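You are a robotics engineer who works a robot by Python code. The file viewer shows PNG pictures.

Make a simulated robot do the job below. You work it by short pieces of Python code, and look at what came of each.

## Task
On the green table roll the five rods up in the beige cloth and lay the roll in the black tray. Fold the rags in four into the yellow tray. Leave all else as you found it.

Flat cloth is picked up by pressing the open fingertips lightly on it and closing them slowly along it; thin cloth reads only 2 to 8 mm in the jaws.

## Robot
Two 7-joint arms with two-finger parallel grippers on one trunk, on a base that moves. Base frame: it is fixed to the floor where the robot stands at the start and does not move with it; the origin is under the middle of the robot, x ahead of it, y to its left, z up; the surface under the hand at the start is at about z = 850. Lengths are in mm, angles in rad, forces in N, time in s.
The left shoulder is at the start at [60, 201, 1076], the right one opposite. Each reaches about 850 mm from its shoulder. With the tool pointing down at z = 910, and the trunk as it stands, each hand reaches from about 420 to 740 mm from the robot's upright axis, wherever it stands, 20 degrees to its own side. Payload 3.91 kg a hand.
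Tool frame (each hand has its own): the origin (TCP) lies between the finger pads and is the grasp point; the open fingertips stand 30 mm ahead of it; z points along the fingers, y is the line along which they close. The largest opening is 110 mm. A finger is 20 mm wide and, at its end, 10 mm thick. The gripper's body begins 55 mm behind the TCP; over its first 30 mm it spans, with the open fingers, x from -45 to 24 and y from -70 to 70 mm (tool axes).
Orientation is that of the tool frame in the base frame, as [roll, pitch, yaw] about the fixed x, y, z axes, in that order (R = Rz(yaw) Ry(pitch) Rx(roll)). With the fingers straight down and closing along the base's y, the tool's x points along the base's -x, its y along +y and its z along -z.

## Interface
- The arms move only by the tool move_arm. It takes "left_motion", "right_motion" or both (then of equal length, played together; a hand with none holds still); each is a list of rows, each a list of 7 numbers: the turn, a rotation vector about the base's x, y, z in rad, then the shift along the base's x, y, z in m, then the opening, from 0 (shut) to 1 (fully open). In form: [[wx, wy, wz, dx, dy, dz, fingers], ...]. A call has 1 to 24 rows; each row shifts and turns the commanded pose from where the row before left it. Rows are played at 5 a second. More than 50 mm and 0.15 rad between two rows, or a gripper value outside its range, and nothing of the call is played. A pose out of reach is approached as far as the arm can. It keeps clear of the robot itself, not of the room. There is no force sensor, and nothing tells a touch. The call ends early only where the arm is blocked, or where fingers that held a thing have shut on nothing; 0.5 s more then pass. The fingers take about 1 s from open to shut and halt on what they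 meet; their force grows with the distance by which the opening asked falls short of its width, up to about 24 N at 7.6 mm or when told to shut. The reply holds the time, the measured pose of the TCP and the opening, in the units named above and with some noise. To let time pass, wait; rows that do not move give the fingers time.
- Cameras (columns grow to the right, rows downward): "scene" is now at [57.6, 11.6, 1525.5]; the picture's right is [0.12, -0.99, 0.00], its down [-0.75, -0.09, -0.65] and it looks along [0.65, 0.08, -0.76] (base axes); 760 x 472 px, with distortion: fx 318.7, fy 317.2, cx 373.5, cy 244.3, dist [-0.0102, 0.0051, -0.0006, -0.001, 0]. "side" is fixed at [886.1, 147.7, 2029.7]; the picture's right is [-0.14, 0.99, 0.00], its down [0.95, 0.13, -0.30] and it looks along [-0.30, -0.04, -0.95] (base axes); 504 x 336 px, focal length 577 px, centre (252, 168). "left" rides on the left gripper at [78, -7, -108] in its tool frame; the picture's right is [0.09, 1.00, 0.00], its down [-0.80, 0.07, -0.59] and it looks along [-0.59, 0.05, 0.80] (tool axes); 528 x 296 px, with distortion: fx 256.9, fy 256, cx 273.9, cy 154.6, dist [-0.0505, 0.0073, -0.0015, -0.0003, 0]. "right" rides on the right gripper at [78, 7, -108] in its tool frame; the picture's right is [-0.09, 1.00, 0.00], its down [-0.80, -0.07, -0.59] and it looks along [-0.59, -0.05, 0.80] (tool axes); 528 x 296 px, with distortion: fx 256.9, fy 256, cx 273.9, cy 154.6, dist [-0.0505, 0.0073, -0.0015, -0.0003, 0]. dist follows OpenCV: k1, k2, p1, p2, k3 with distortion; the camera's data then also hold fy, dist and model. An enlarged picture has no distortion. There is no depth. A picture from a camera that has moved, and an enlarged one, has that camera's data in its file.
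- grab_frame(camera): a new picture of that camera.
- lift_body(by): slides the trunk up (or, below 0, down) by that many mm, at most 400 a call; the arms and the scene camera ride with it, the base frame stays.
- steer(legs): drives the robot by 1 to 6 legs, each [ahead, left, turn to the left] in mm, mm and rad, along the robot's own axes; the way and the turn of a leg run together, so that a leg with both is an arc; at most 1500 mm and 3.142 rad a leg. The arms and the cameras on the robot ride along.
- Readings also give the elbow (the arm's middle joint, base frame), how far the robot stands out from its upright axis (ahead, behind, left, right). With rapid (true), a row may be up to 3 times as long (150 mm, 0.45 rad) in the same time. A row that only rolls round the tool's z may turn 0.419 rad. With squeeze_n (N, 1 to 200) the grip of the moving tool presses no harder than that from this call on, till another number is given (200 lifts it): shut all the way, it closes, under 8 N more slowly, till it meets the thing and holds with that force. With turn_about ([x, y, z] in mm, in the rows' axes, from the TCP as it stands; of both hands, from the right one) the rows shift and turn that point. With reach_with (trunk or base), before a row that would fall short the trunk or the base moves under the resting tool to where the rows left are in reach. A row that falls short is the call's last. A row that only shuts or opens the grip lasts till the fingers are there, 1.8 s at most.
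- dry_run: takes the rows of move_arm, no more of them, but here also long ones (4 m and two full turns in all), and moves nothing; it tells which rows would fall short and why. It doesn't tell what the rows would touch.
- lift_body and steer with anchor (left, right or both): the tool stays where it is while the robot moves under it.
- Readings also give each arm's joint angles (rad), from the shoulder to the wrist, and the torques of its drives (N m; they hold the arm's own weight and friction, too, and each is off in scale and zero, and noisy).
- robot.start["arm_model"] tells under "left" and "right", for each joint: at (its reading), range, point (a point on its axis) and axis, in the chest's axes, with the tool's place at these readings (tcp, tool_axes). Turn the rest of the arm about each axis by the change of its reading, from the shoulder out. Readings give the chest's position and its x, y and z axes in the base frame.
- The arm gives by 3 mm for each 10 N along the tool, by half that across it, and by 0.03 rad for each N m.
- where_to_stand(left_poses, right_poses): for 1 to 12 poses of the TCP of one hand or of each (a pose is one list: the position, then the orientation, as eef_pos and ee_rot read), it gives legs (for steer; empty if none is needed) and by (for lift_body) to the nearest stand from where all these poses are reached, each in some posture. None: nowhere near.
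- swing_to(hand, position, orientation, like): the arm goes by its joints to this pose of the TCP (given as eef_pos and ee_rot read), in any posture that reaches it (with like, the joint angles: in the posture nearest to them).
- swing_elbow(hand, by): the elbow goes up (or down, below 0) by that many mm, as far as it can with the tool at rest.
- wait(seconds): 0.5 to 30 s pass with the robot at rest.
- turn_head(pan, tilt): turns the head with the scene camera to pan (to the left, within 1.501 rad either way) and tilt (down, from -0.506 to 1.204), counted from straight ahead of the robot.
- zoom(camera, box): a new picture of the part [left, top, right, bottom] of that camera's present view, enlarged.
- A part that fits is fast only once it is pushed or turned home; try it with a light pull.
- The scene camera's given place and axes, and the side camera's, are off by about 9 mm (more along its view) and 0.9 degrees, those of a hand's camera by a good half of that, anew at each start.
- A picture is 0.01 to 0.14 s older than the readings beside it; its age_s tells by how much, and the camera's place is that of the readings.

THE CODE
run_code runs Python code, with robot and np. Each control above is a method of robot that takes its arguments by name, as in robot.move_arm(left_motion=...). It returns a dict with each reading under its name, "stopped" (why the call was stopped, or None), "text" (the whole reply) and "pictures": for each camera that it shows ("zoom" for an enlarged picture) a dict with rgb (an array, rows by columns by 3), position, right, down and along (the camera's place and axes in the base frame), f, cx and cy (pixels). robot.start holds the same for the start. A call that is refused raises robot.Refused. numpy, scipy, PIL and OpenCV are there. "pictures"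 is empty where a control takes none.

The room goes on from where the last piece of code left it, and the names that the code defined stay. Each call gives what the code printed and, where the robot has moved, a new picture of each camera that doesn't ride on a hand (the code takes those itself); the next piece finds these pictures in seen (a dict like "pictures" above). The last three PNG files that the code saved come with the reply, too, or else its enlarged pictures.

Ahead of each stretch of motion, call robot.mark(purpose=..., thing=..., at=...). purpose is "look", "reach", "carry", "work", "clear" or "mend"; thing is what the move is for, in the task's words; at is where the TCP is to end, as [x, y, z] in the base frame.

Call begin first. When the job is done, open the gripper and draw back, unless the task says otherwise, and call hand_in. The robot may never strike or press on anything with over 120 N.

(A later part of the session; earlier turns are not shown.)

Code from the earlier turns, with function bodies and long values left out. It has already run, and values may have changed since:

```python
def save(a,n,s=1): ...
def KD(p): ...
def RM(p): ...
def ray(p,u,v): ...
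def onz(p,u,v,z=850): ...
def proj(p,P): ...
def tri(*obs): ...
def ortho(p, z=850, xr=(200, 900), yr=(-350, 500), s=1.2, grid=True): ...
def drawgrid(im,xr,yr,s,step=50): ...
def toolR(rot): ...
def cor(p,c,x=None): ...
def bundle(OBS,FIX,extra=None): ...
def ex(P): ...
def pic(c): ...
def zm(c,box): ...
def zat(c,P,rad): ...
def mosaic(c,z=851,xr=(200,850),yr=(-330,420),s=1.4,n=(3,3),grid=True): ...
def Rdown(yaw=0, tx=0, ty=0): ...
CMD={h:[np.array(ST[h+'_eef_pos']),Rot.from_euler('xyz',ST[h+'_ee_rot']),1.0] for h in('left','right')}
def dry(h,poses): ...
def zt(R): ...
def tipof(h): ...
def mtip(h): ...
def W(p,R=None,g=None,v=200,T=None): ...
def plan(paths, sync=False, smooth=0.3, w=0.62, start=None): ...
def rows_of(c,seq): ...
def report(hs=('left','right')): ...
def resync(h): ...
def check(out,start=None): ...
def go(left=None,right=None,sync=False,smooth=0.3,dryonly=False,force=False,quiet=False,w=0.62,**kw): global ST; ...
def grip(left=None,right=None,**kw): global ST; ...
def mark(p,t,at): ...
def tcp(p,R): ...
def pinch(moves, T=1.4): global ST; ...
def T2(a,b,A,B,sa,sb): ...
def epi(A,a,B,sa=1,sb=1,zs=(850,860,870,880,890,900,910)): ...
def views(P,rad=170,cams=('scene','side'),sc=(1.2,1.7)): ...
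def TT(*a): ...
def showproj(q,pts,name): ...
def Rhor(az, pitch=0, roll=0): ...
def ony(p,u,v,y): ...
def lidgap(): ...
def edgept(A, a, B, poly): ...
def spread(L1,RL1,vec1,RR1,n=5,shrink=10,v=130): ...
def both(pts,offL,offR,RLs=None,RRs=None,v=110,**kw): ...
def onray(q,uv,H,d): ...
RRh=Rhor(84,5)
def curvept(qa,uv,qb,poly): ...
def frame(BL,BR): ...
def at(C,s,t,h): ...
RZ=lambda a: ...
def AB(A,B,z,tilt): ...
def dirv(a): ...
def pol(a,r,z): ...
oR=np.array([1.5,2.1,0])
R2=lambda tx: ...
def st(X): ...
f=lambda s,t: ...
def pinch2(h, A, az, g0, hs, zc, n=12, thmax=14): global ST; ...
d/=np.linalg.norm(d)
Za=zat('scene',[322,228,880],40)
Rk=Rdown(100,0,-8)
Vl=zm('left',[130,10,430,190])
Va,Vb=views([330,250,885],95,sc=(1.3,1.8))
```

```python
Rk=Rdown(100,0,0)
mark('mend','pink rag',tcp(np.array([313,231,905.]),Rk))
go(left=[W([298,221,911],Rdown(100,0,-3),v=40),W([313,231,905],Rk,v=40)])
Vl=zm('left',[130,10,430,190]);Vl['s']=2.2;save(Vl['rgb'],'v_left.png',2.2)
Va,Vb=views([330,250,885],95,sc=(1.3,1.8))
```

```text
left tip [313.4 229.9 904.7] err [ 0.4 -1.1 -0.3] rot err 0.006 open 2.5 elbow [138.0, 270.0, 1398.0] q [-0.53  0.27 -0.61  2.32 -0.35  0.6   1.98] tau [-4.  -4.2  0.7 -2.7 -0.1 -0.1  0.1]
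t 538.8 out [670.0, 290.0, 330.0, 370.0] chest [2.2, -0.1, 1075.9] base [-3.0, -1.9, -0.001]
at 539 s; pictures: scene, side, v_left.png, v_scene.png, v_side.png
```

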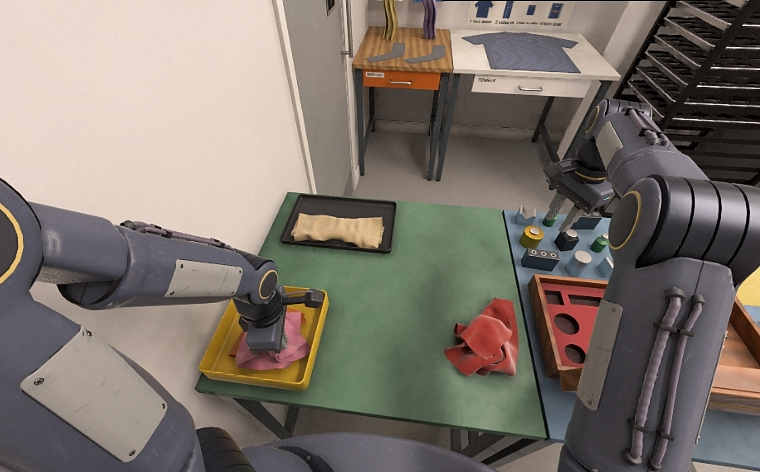

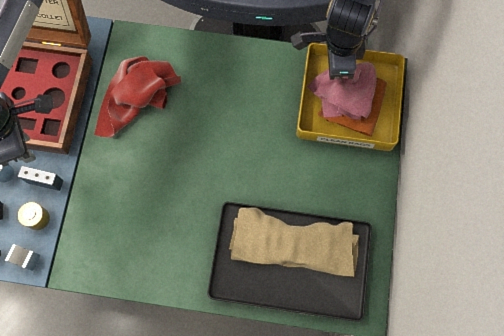

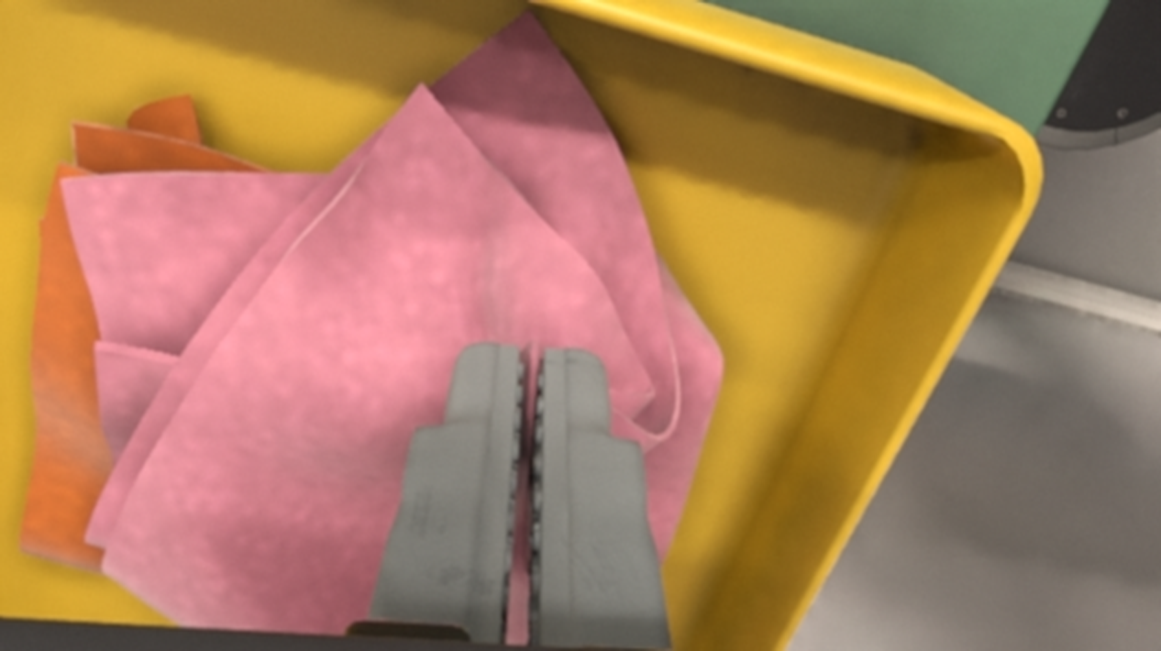

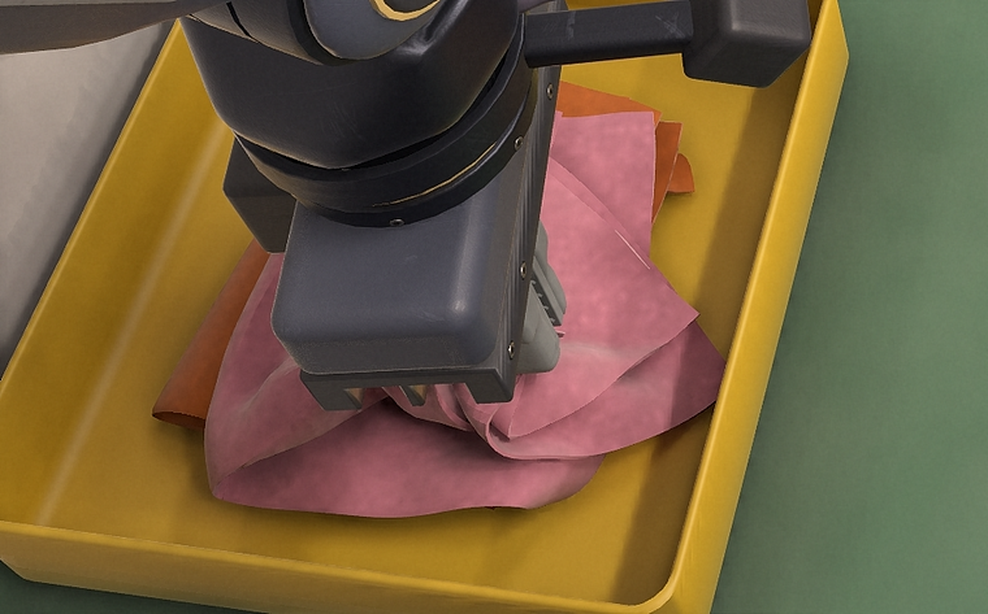

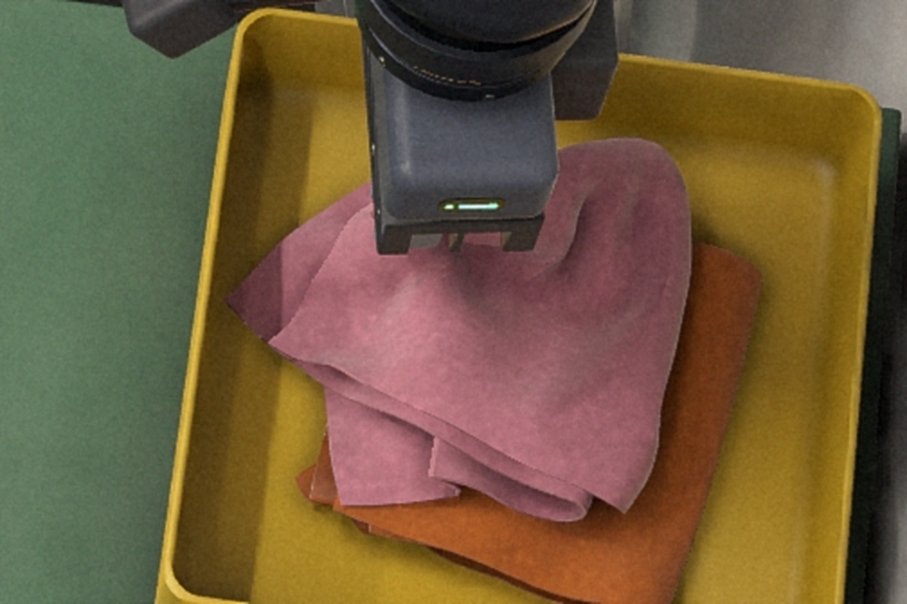

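```python
mark('mend','pink rag',tcp(np.array([345,250,1060.]),Rdown(95)))
go(left=[W([316,236,950],Rdown(100),v=70),W([345,250,1060],Rdown(95),v=100)])
Va,Vb=views([340,255,950],150,sc=(1.3,1.8))
```

```text
left tip [ 346.1  248.8 1059.6] err [ 1.1 -1.2 -0.4] rot err 0.005 open 2.5 elbow [56.0, 320.0, 1393.0] q [-0.65 -0.02 -0.53  1.96 -0.38  1.25  1.91] tau [-3.1 -1.8  1.9 -4.6 -0.1  0.   0. ]
t 541.5 out [670.0, 290.0, 390.0, 370.0] chest [2.1, 0.0, 1075.9] base [-3.0, -1.9, -0.001]
at 542 s; pictures: scene, side, v_scene.png, v_side.png
```

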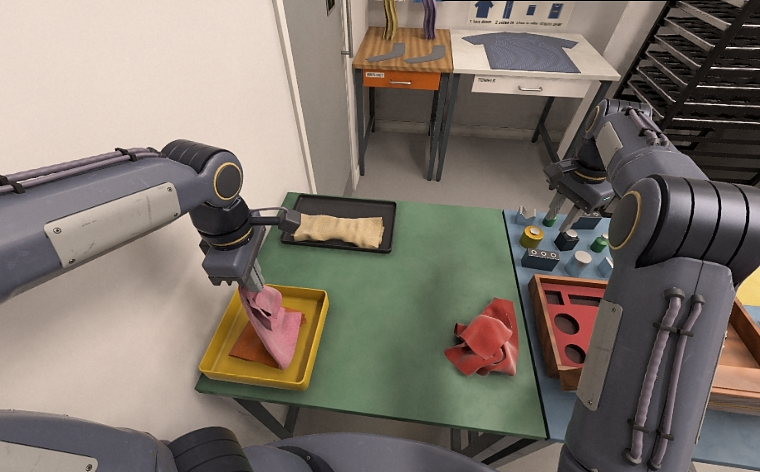

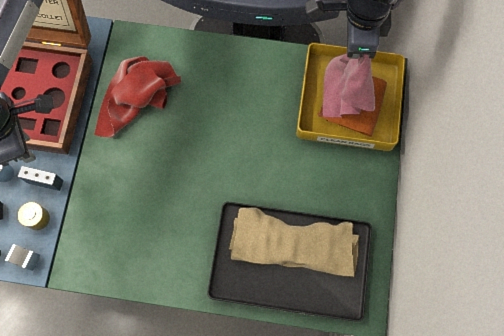

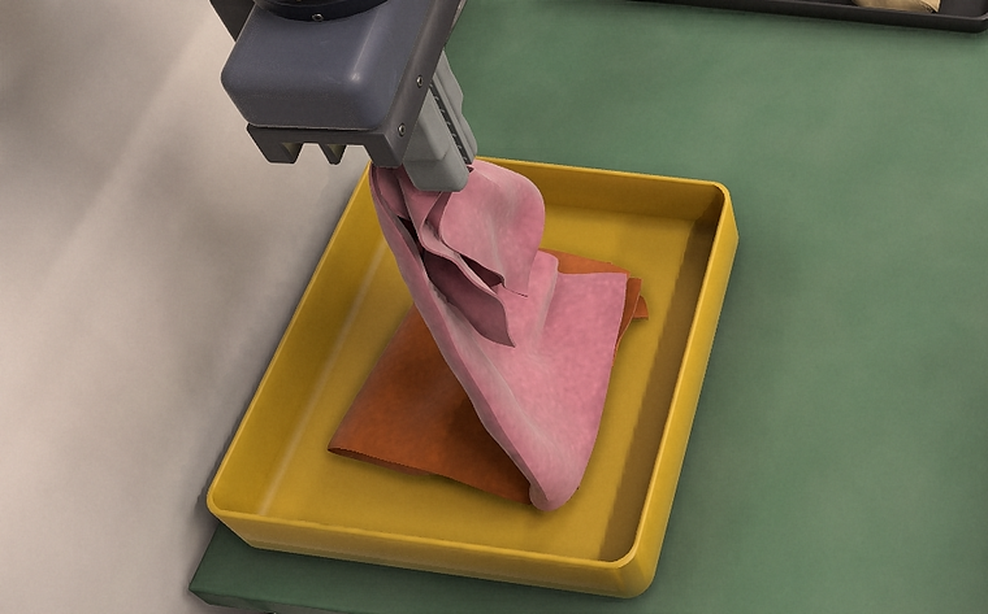

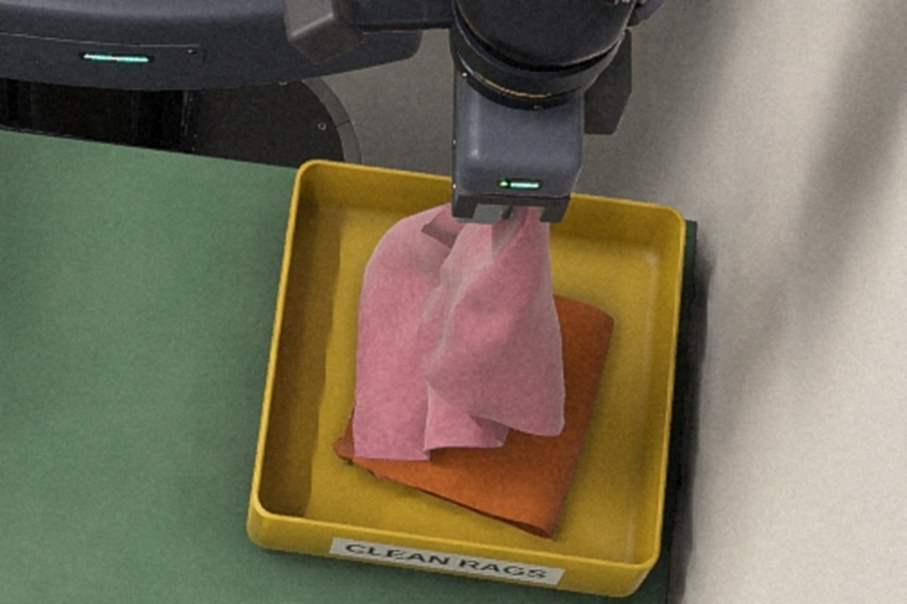

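```python
mark('mend','pink rag',tcp(np.array([525,40,1225.]),Rdown(90)))
go(left=[W([385,220,1110],Rdown(92),v=100)])
```

```text
left tip [ 386.2  219.  1110.3] err [ 1.2 -1.   0.3] rot err 0.008 open 2.5 elbow [85.0, 298.0, 1399.0] q [-0.68  0.1  -0.48  1.74 -0.31  1.4   1.87] tau [-4.1 -2.8  1.7 -5.   0.1  0.   0. ]
t 543.6 out [670.0, 290.0, 360.0, 370.0] chest [2.2, -0.1, 1075.9] base [-3.0, -1.9, -0.001]
at 544 s; pictures: scene, side
```

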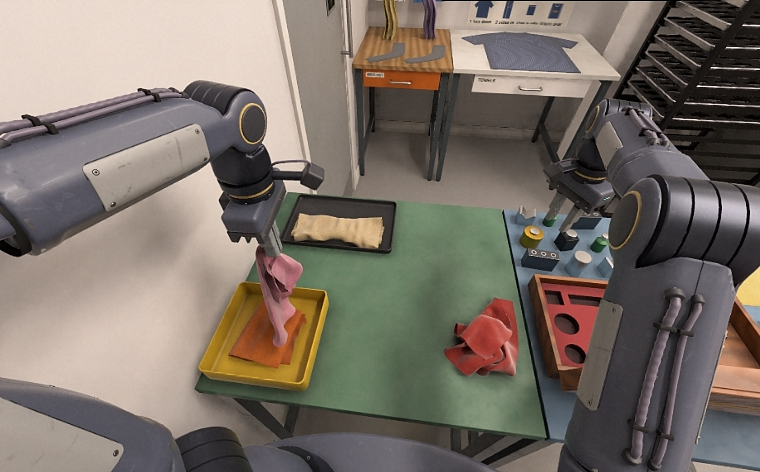

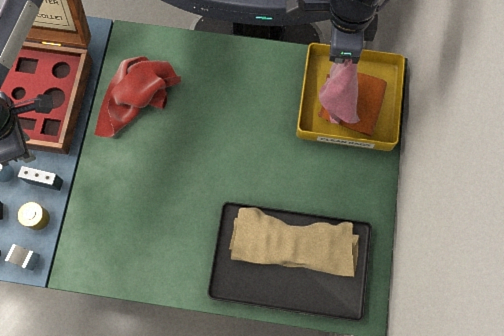

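```python
go(left=[W([415,195,1185],Rdown(90,0,-5),v=120),W([470,120,1215],Rdown(90,0,-8),v=140),W([525,40,1225],Rdown(90,0,-8),v=120)])
robot.wait(seconds=0.6)
Va,Vb=views([520,40,1090],190,sc=(1.3,1.8))
Vr=pic('right');Vr['s']=2;save(Vr['rgb'],'v_right.png',2)
```

```text
left tip [ 525.1   39.1 1225. ] err [ 0.1 -0.9 -0. ] rot err 0.004 open 2.5 elbow [212.0, 157.0, 1374.0] q [-0.76  0.67 -0.41  0.81 -0.13  1.72  1.96] tau [-7.2 -9.8  0.3 -5.  -0.1 -0.3 -0. ]
t 548.5 out [670.0, 290.0, 300.0, 370.0] chest [2.6, -0.6, 1075.8] base [-3.0, -1.9, -0.001]
at 550 s; pictures: scene, side, v_scene.png, v_side.png, v_right.png
```

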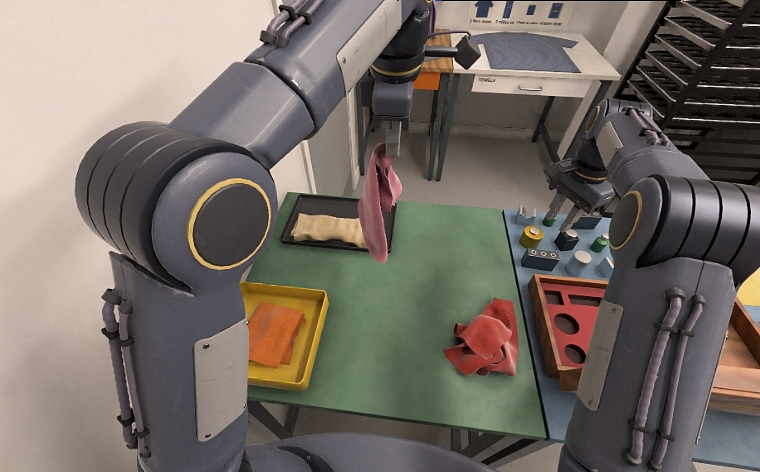

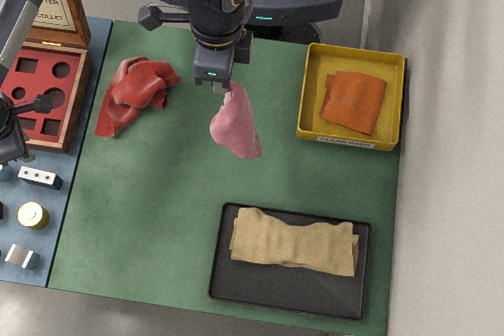

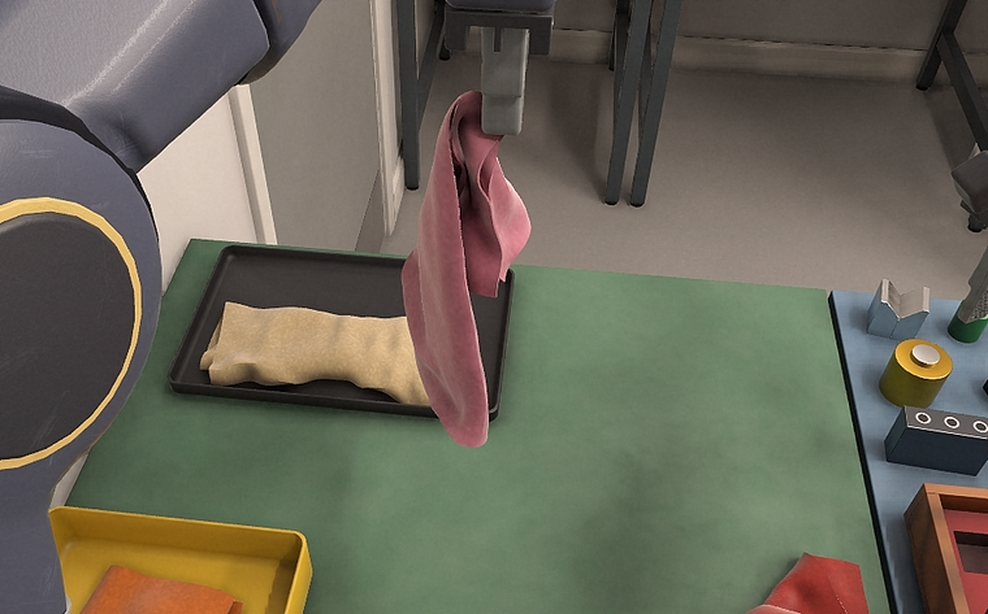

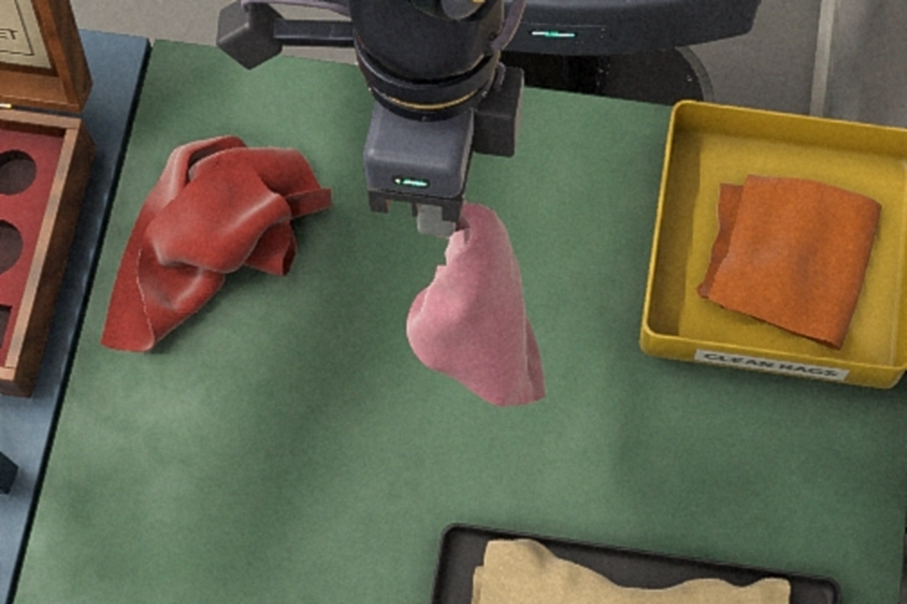

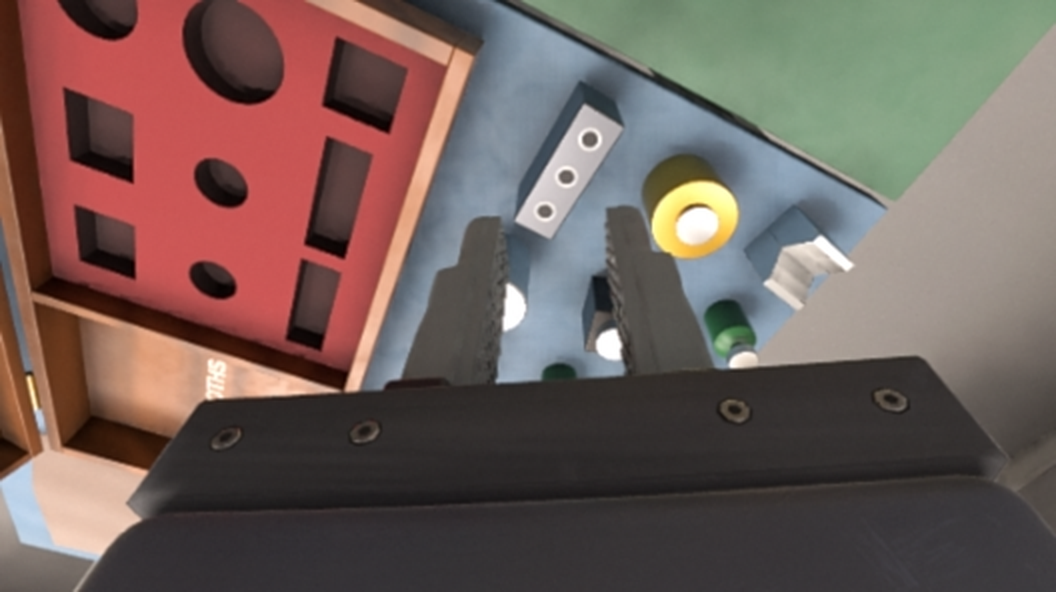

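```python
p=pic('scene')
Za=zm('scene',[335,125,435,215]);Za['s']=2;save(Za['rgb'],'v_scene.png',2)
Za2=zm('scene',[330,180,430,270]);Za2['s']=2;save(Za2['rgb'],'v_scene2.png',2)
Vl=pic('left');Vl['s']=2;save(Vl['rgb'],'v_left.png',2)
print(Za['rgb'].shape)
```

```text
(473, 760, 3)
at 551 s; pictures: v_scene.png, v_scene2.png, v_left.png
```

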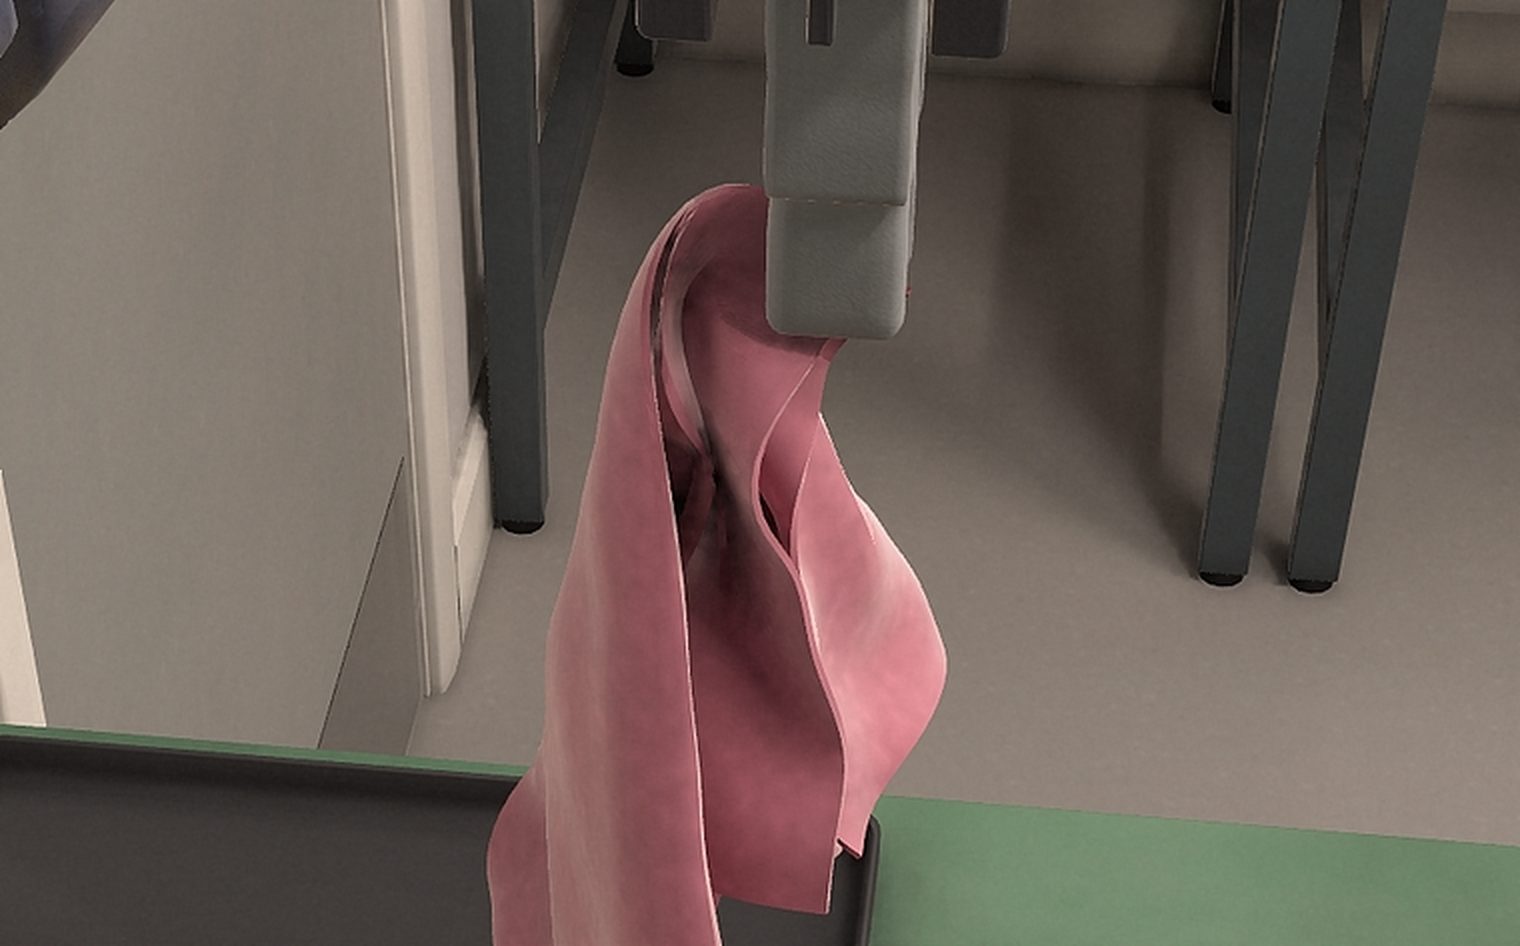

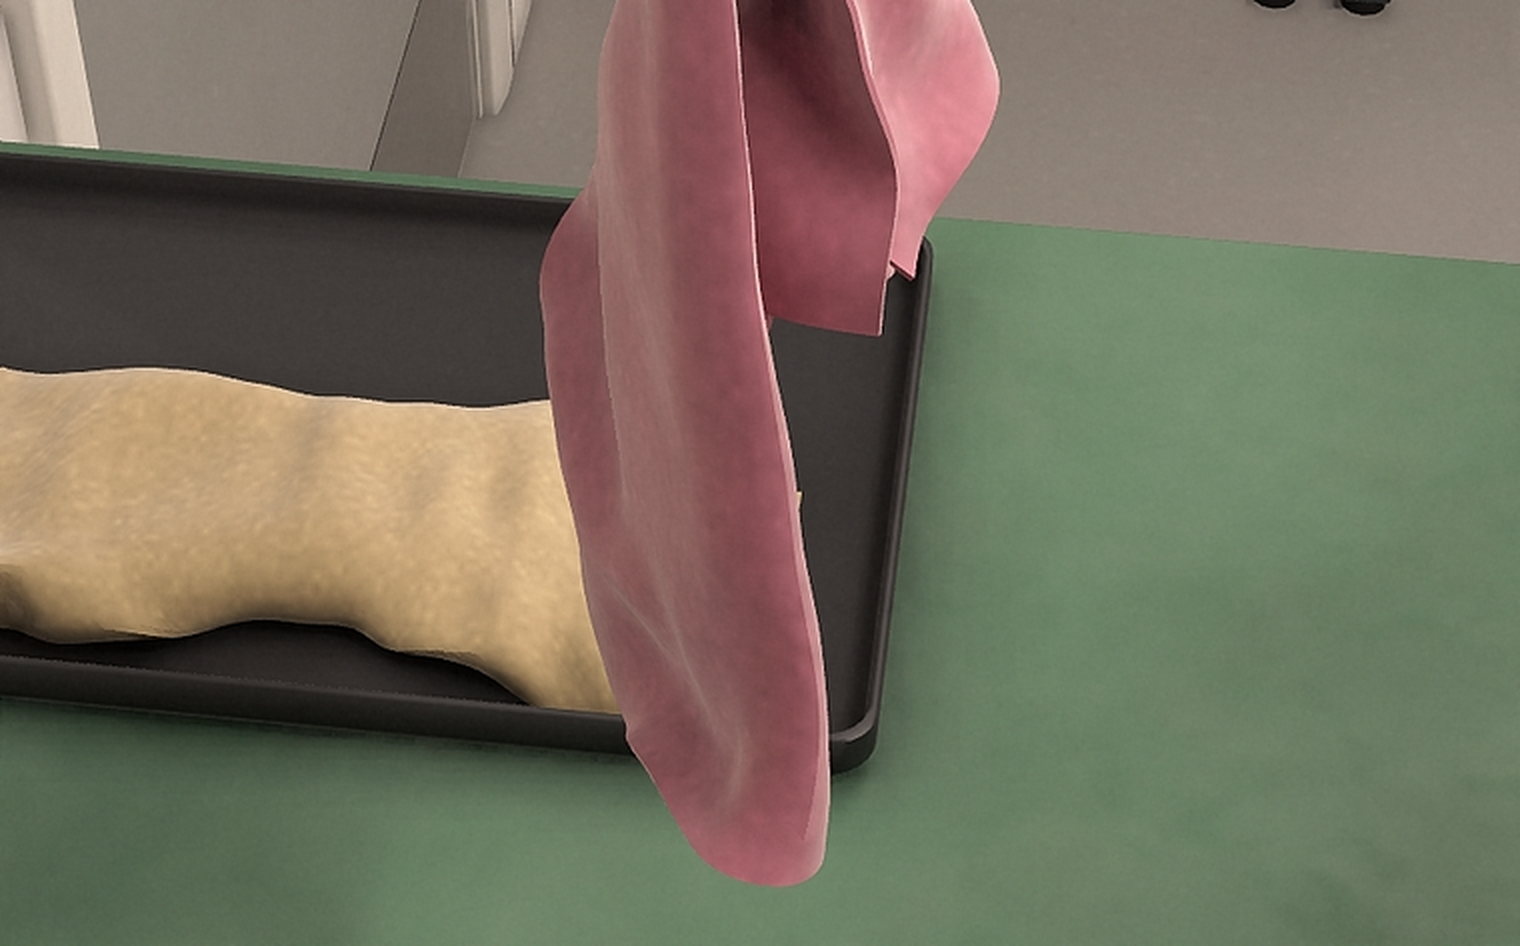

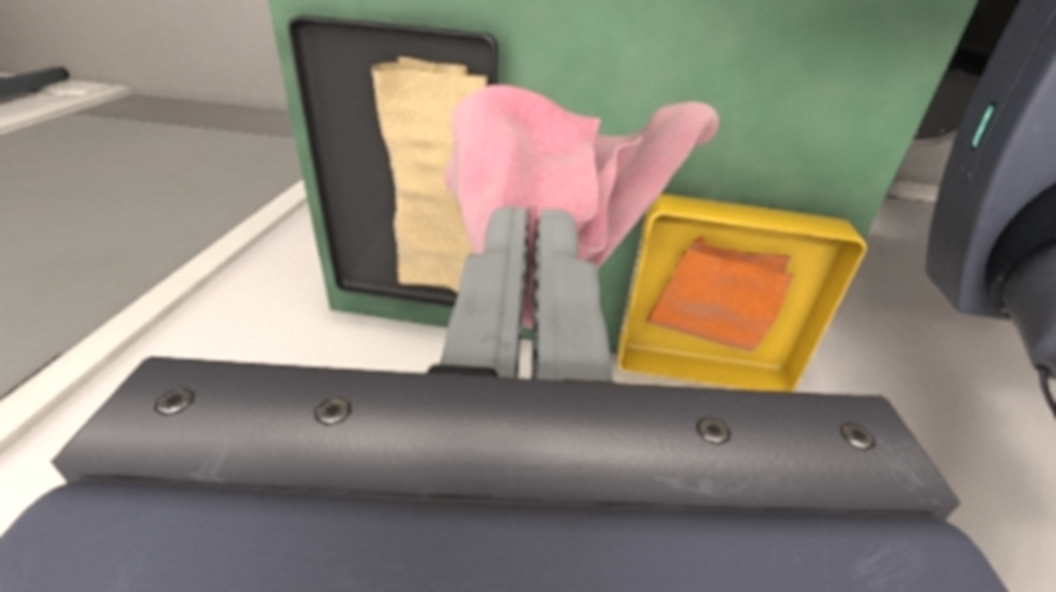

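```python
Zk=zm('scene',[362,140,402,185]);Zk['s']=1.8;save(Zk['rgb'],'v_scene.png',1.8)
Zs=zm('side',[205,72,262,122]);Zs['s']=2.5;save(Zs['rgb'],'v_side.png',2.5)
Zl=zm('left',[215,30,370,180]);Zl['s']=2.5;save(Zl['rgb'],'v_left.png',2.5)
```

```text
at 551 s; pictures: v_scene.png, v_side.png, v_left.png
```

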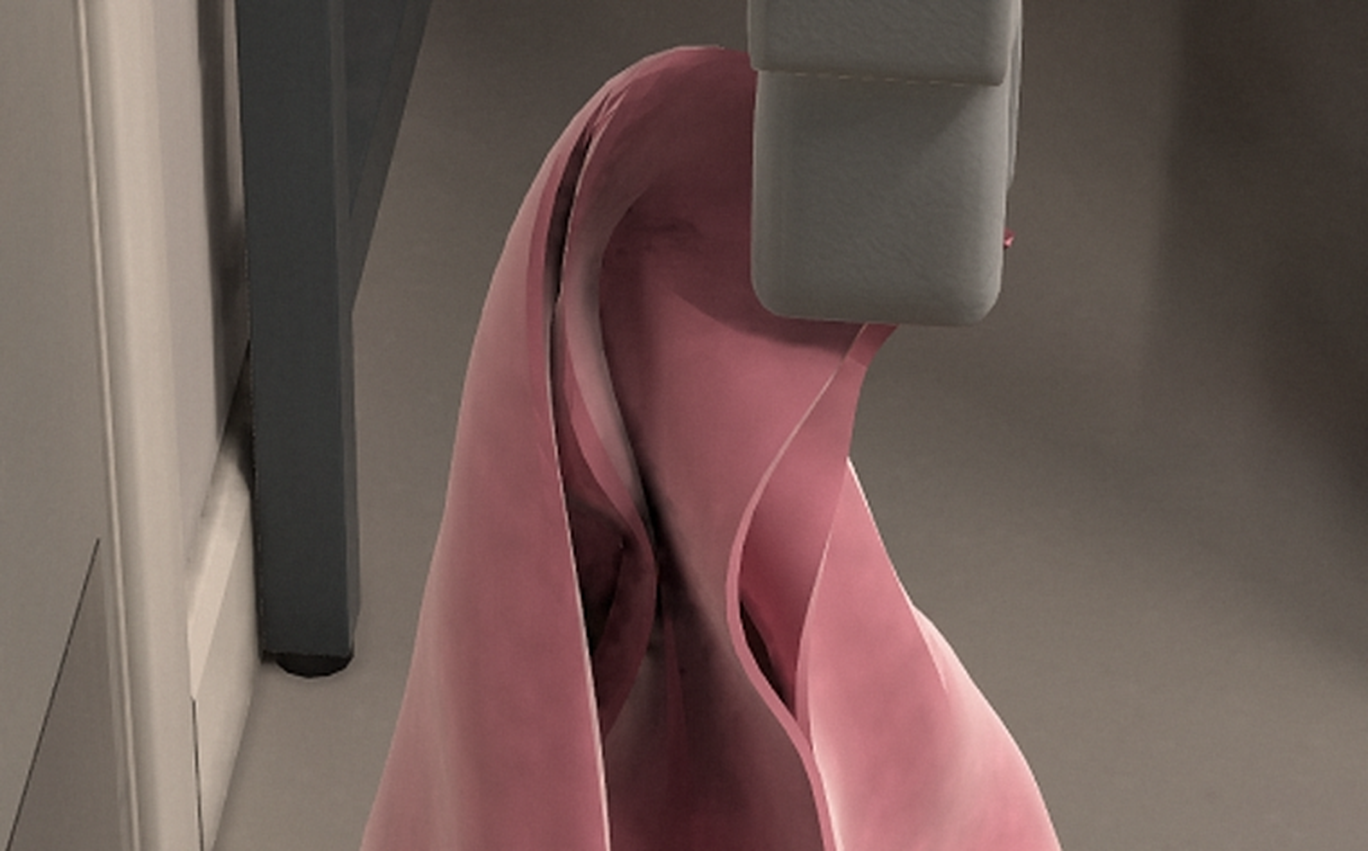

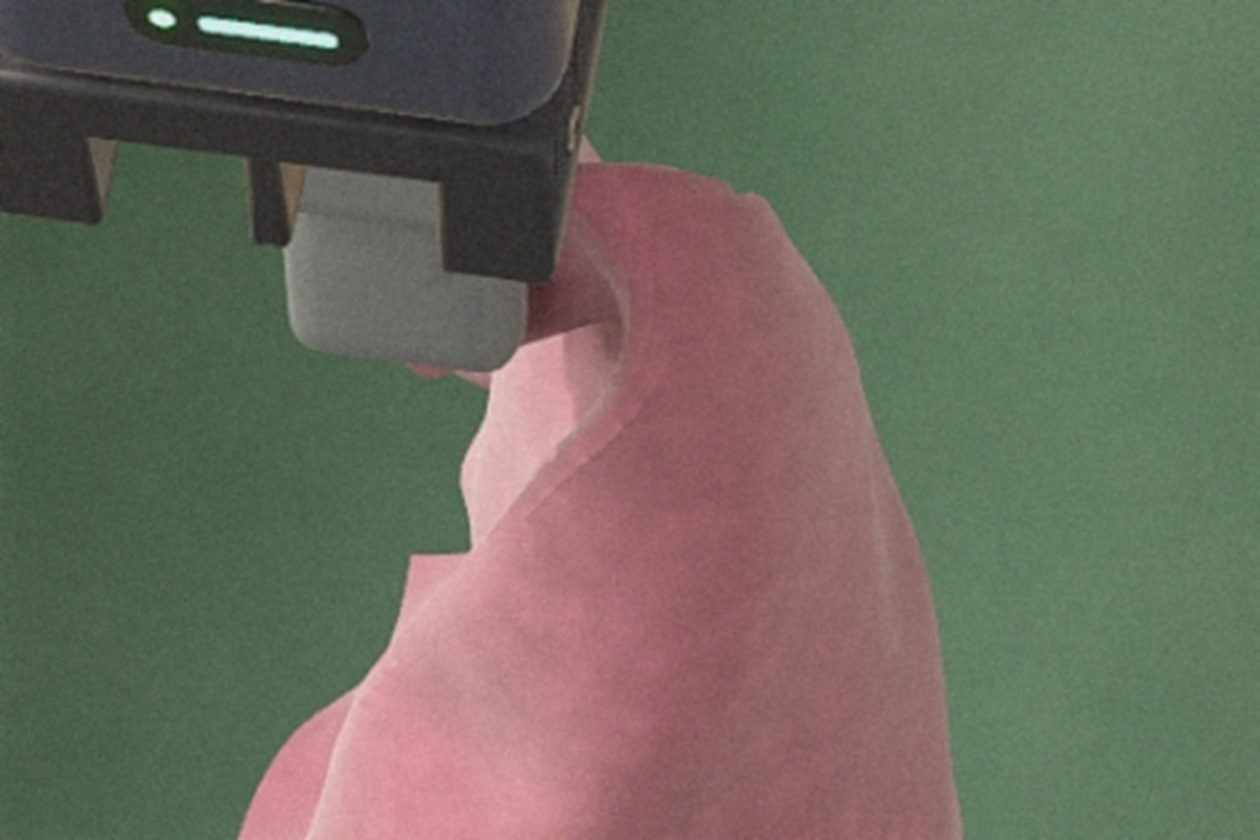

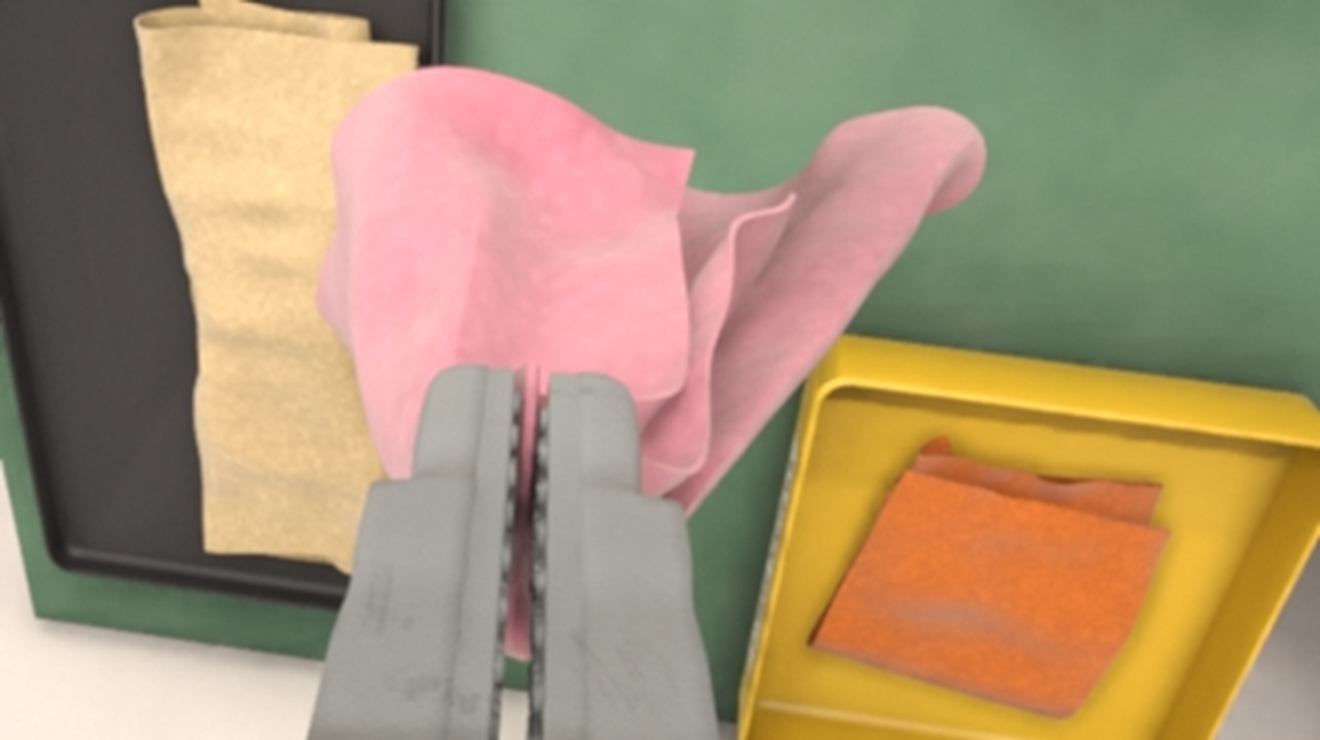

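```python
print('L3 corner');c3=TT((Za,(828,912)),(Zl,(795,195)))
print('L4 corner');c4=TT((Za,(860,856)),(Zl,(693,150)),(Zs,(410,556)))
print('bottom');TT((Za2,(780,880)),(Zl,(940,120)))
path=[W([575,-190,1075],Rdown(-80,40),30,v=200),W([528,-62,1095],RRh,30,v=160)]
go(right=path,dryonly=True)
```

```text
L3 corner
[ 492.    35.6 1125.2] [1. 1.]
L4 corner
[ 510.7   30.4 1122.7] [1.1 1.8 1.5]
bottom
[ 453.2   45.5 1019.8] [0.7 0.7]
15 rows; every row is in reach
at 551 s; pictures: scene, side
```

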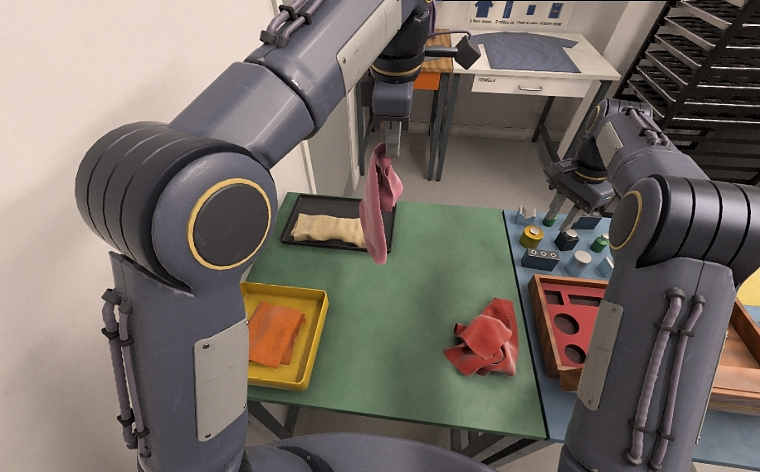

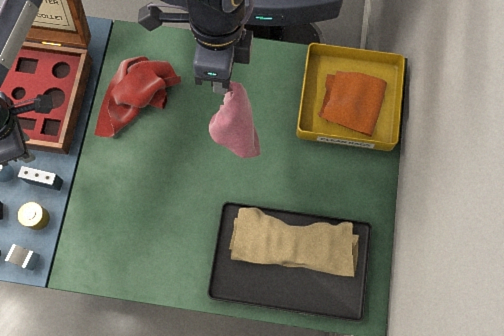

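```python
mark('reach','pink rag',tcp(np.array([526,-40,1120.]),RRh))
go(left=[W([552,48,1225],Rdown(118,0,-8),v=40)],right=[W([578,-190,1085],Rdown(-80,40),24,v=200),W([526,-45,1118],RRh,24,v=160)])
lidgap()
robot.wait(seconds=1.0)
Za=zm('scene',[350,135,450,225]);Za['s']=1.6;save(Za['rgb'],'v_scene.png',1.6)
Vl=zm('left',[200,20,390,180]);Vl['s']=2;save(Vl['rgb'],'v_left.png',2)
Vr=pic('right');Vr['s']=2.4;save(Vr['rgb'],'v_right.png',2.4)
```

```text
left tip [ 552.6   47.3 1224.6] err [ 0.6 -0.7 -0.4] rot err 0.001 open 2.5 elbow [237.0, 143.0, 1358.0] q [-0.71  0.76 -0.48  0.66 -0.05  1.76  2.37] tau [ -7.4 -10.6   0.1  -5.1  -0.1  -0.2   0. ]
right tip [ 525.   -47.9 1118.3] err [-1.  -2.9  0.3] rot err 0.006 open 23.9 elbow [253.0, -304.0, 1334.0] q [ 0.04  0.61 -0.1   1.62  1.26  1.35  0.9 ] tau [ -6.9 -12.8   3.7  -4.9   1.    0.6   0. ]
t 553.9 out [600.0, 290.0, 300.0, 370.0] chest [2.4, -0.6, 1076.2] base [-3.0, -1.9, -0.001]
lid gap 64
at 555 s; pictures: scene, side, v_scene.png, v_left.png, v_right.png
```

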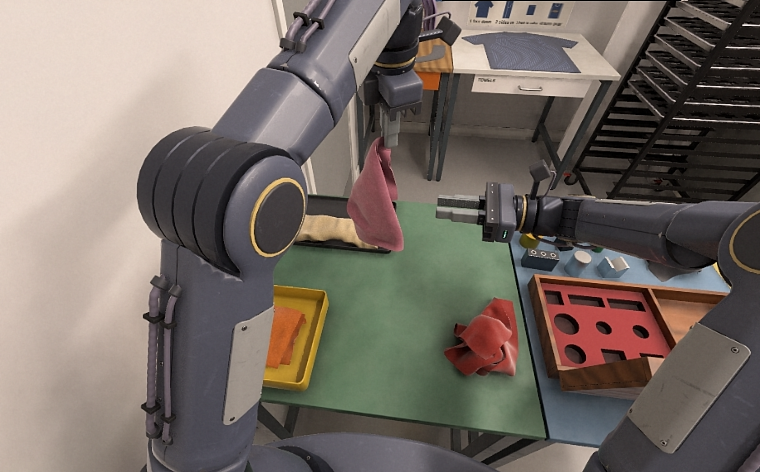

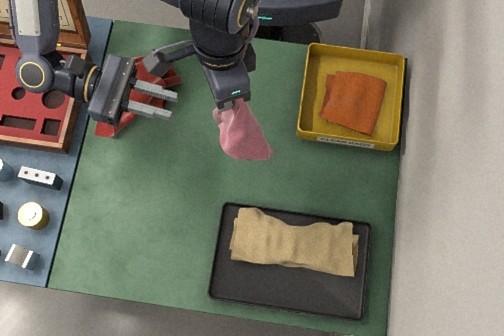

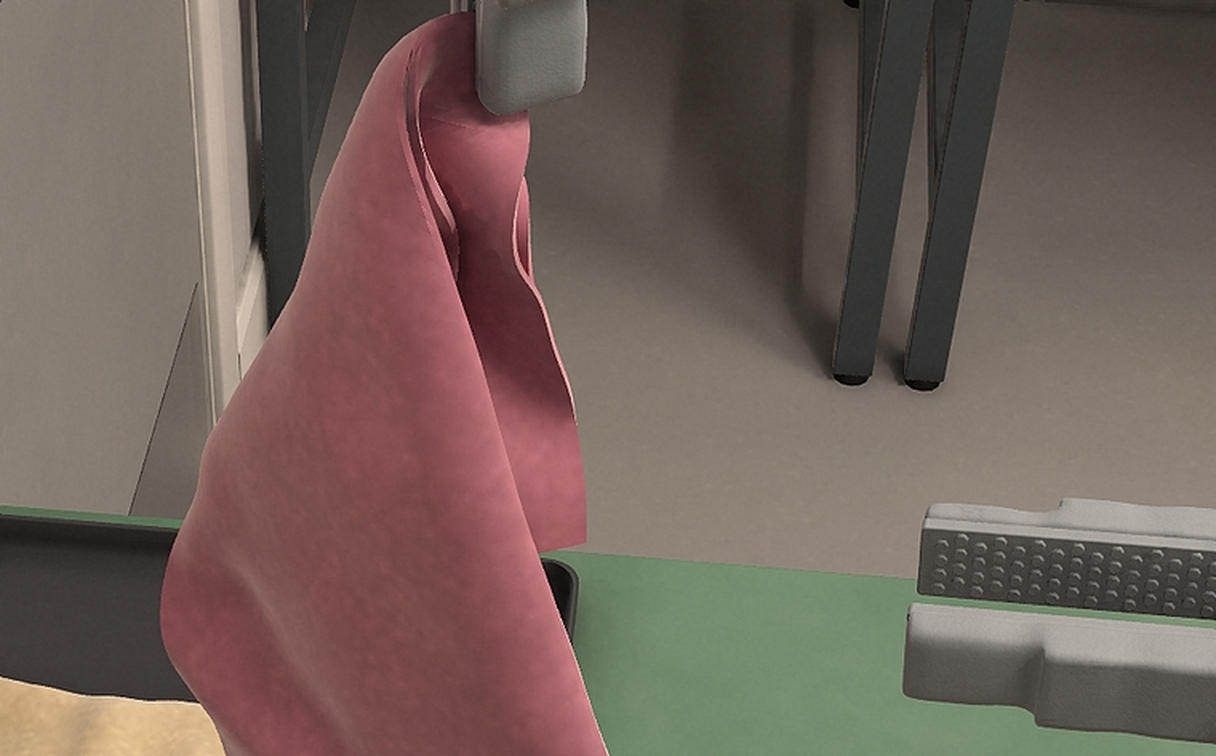

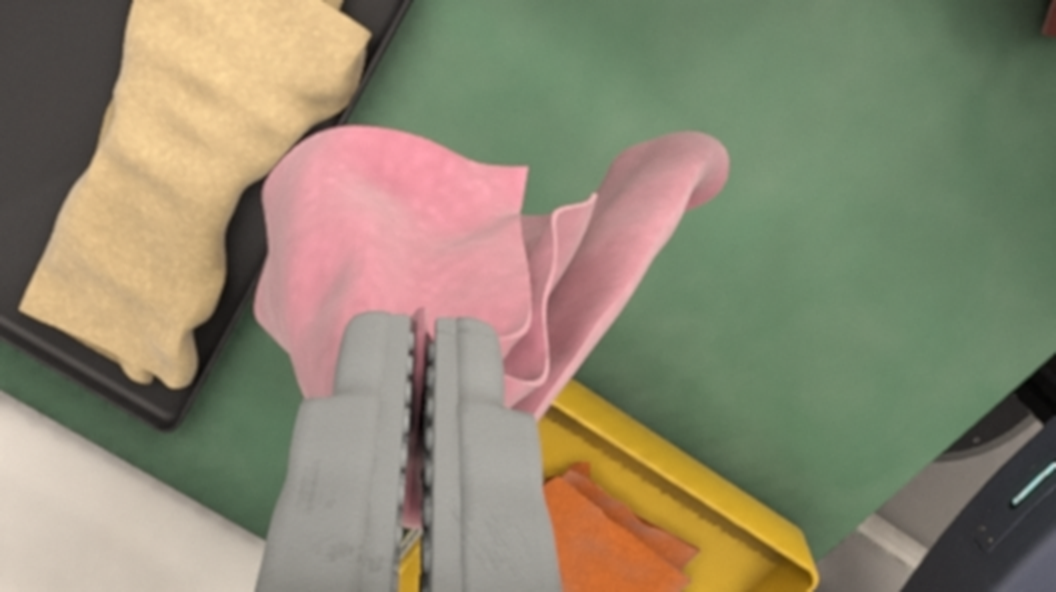

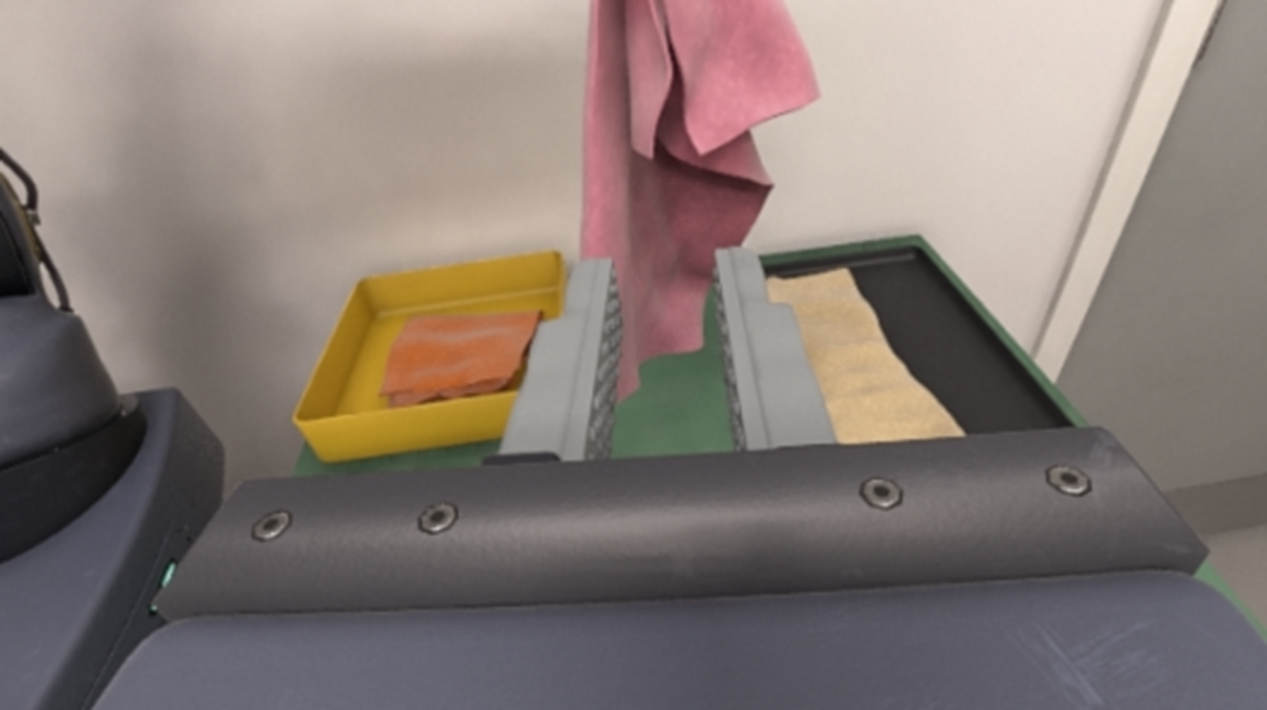

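```python
c3=TT((Za,(586,543)),(Vl,(597,194)),(Vr,(652,158)))
c3b=TT((Za,(586,543)),(Vr,(652,158)))
c4=TT((Vl,(528,167)),(Vr,(700,155)))
Zr=zm('right',[235,10,335,100]);Zr['s']=2.2;save(Zr['rgb'],'v_right.png',2.2)
print(curvept(Za,(545,551),Vr,[(652,158),(635,150),(630,120)]))
print(curvept(Za,(577,425),Vr,[(652,158),(660,100),(670,60),(660,20)]))
```

```text
[ 529.7   28.  1122.3] [1.1 1.5 0.8]
[ 530.3   27.  1122.1] [0.3 0.3]
[ 547.5   34.4 1118.4] [0.8 0.8]
(545, 551) [ 525.5   35.8 1122.5] 0.0 [636. 150.]
[ 525.538   35.8   1122.487]
(577, 425) [ 538.1   30.9 1148.3] 0.1 [667.  74.]
[ 538.137   30.902 1148.253]
at 555 s; pictures: v_right.png
```

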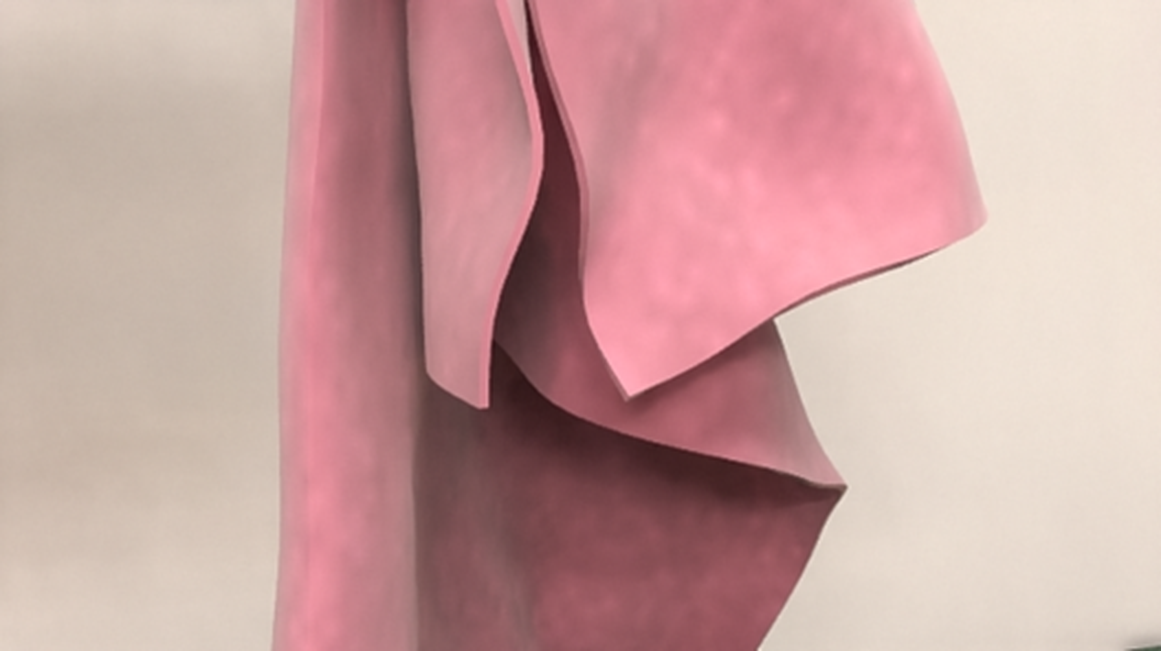

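```python
tp=np.array([528,46,1131.])+oR
mark('reach','pink rag',tcp(tp,RRh))
go(right=[W(tp-35*zt(RRh),RRh,18,v=90),W(tp,RRh,18,v=45)])
Zr=zm('right',[225,50,335,160]);Zr['s']=2.2;save(Zr['rgb'],'v_right.png',2.2)
Za=zm('scene',[360,150,440,220]);Za['s']=1.4;save(Za['rgb'],'v_scene.png',1.4)
Vl=zm('left',[240,20,390,150]);Vl['s']=2;save(Vl['rgb'],'v_left.png',2)
```

```text
right tip [ 528.6   46.1 1131. ] err [-0.9 -2.   0. ] rot err 0.004 open 17.9 elbow [263.0, -269.0, 1338.0] q [-0.13  0.65 -0.05  1.62  1.37  1.16  0.92] tau [ -6.7 -13.4   3.8  -4.7   0.9   0.6  -0.1]
t 557.2 out [600.0, 290.0, 300.0, 330.0] chest [2.5, -0.3, 1076.5] base [-3.0, -1.9, -0.001]
at 558 s; pictures: scene, side, v_right.png, v_scene.png, v_left.png
```

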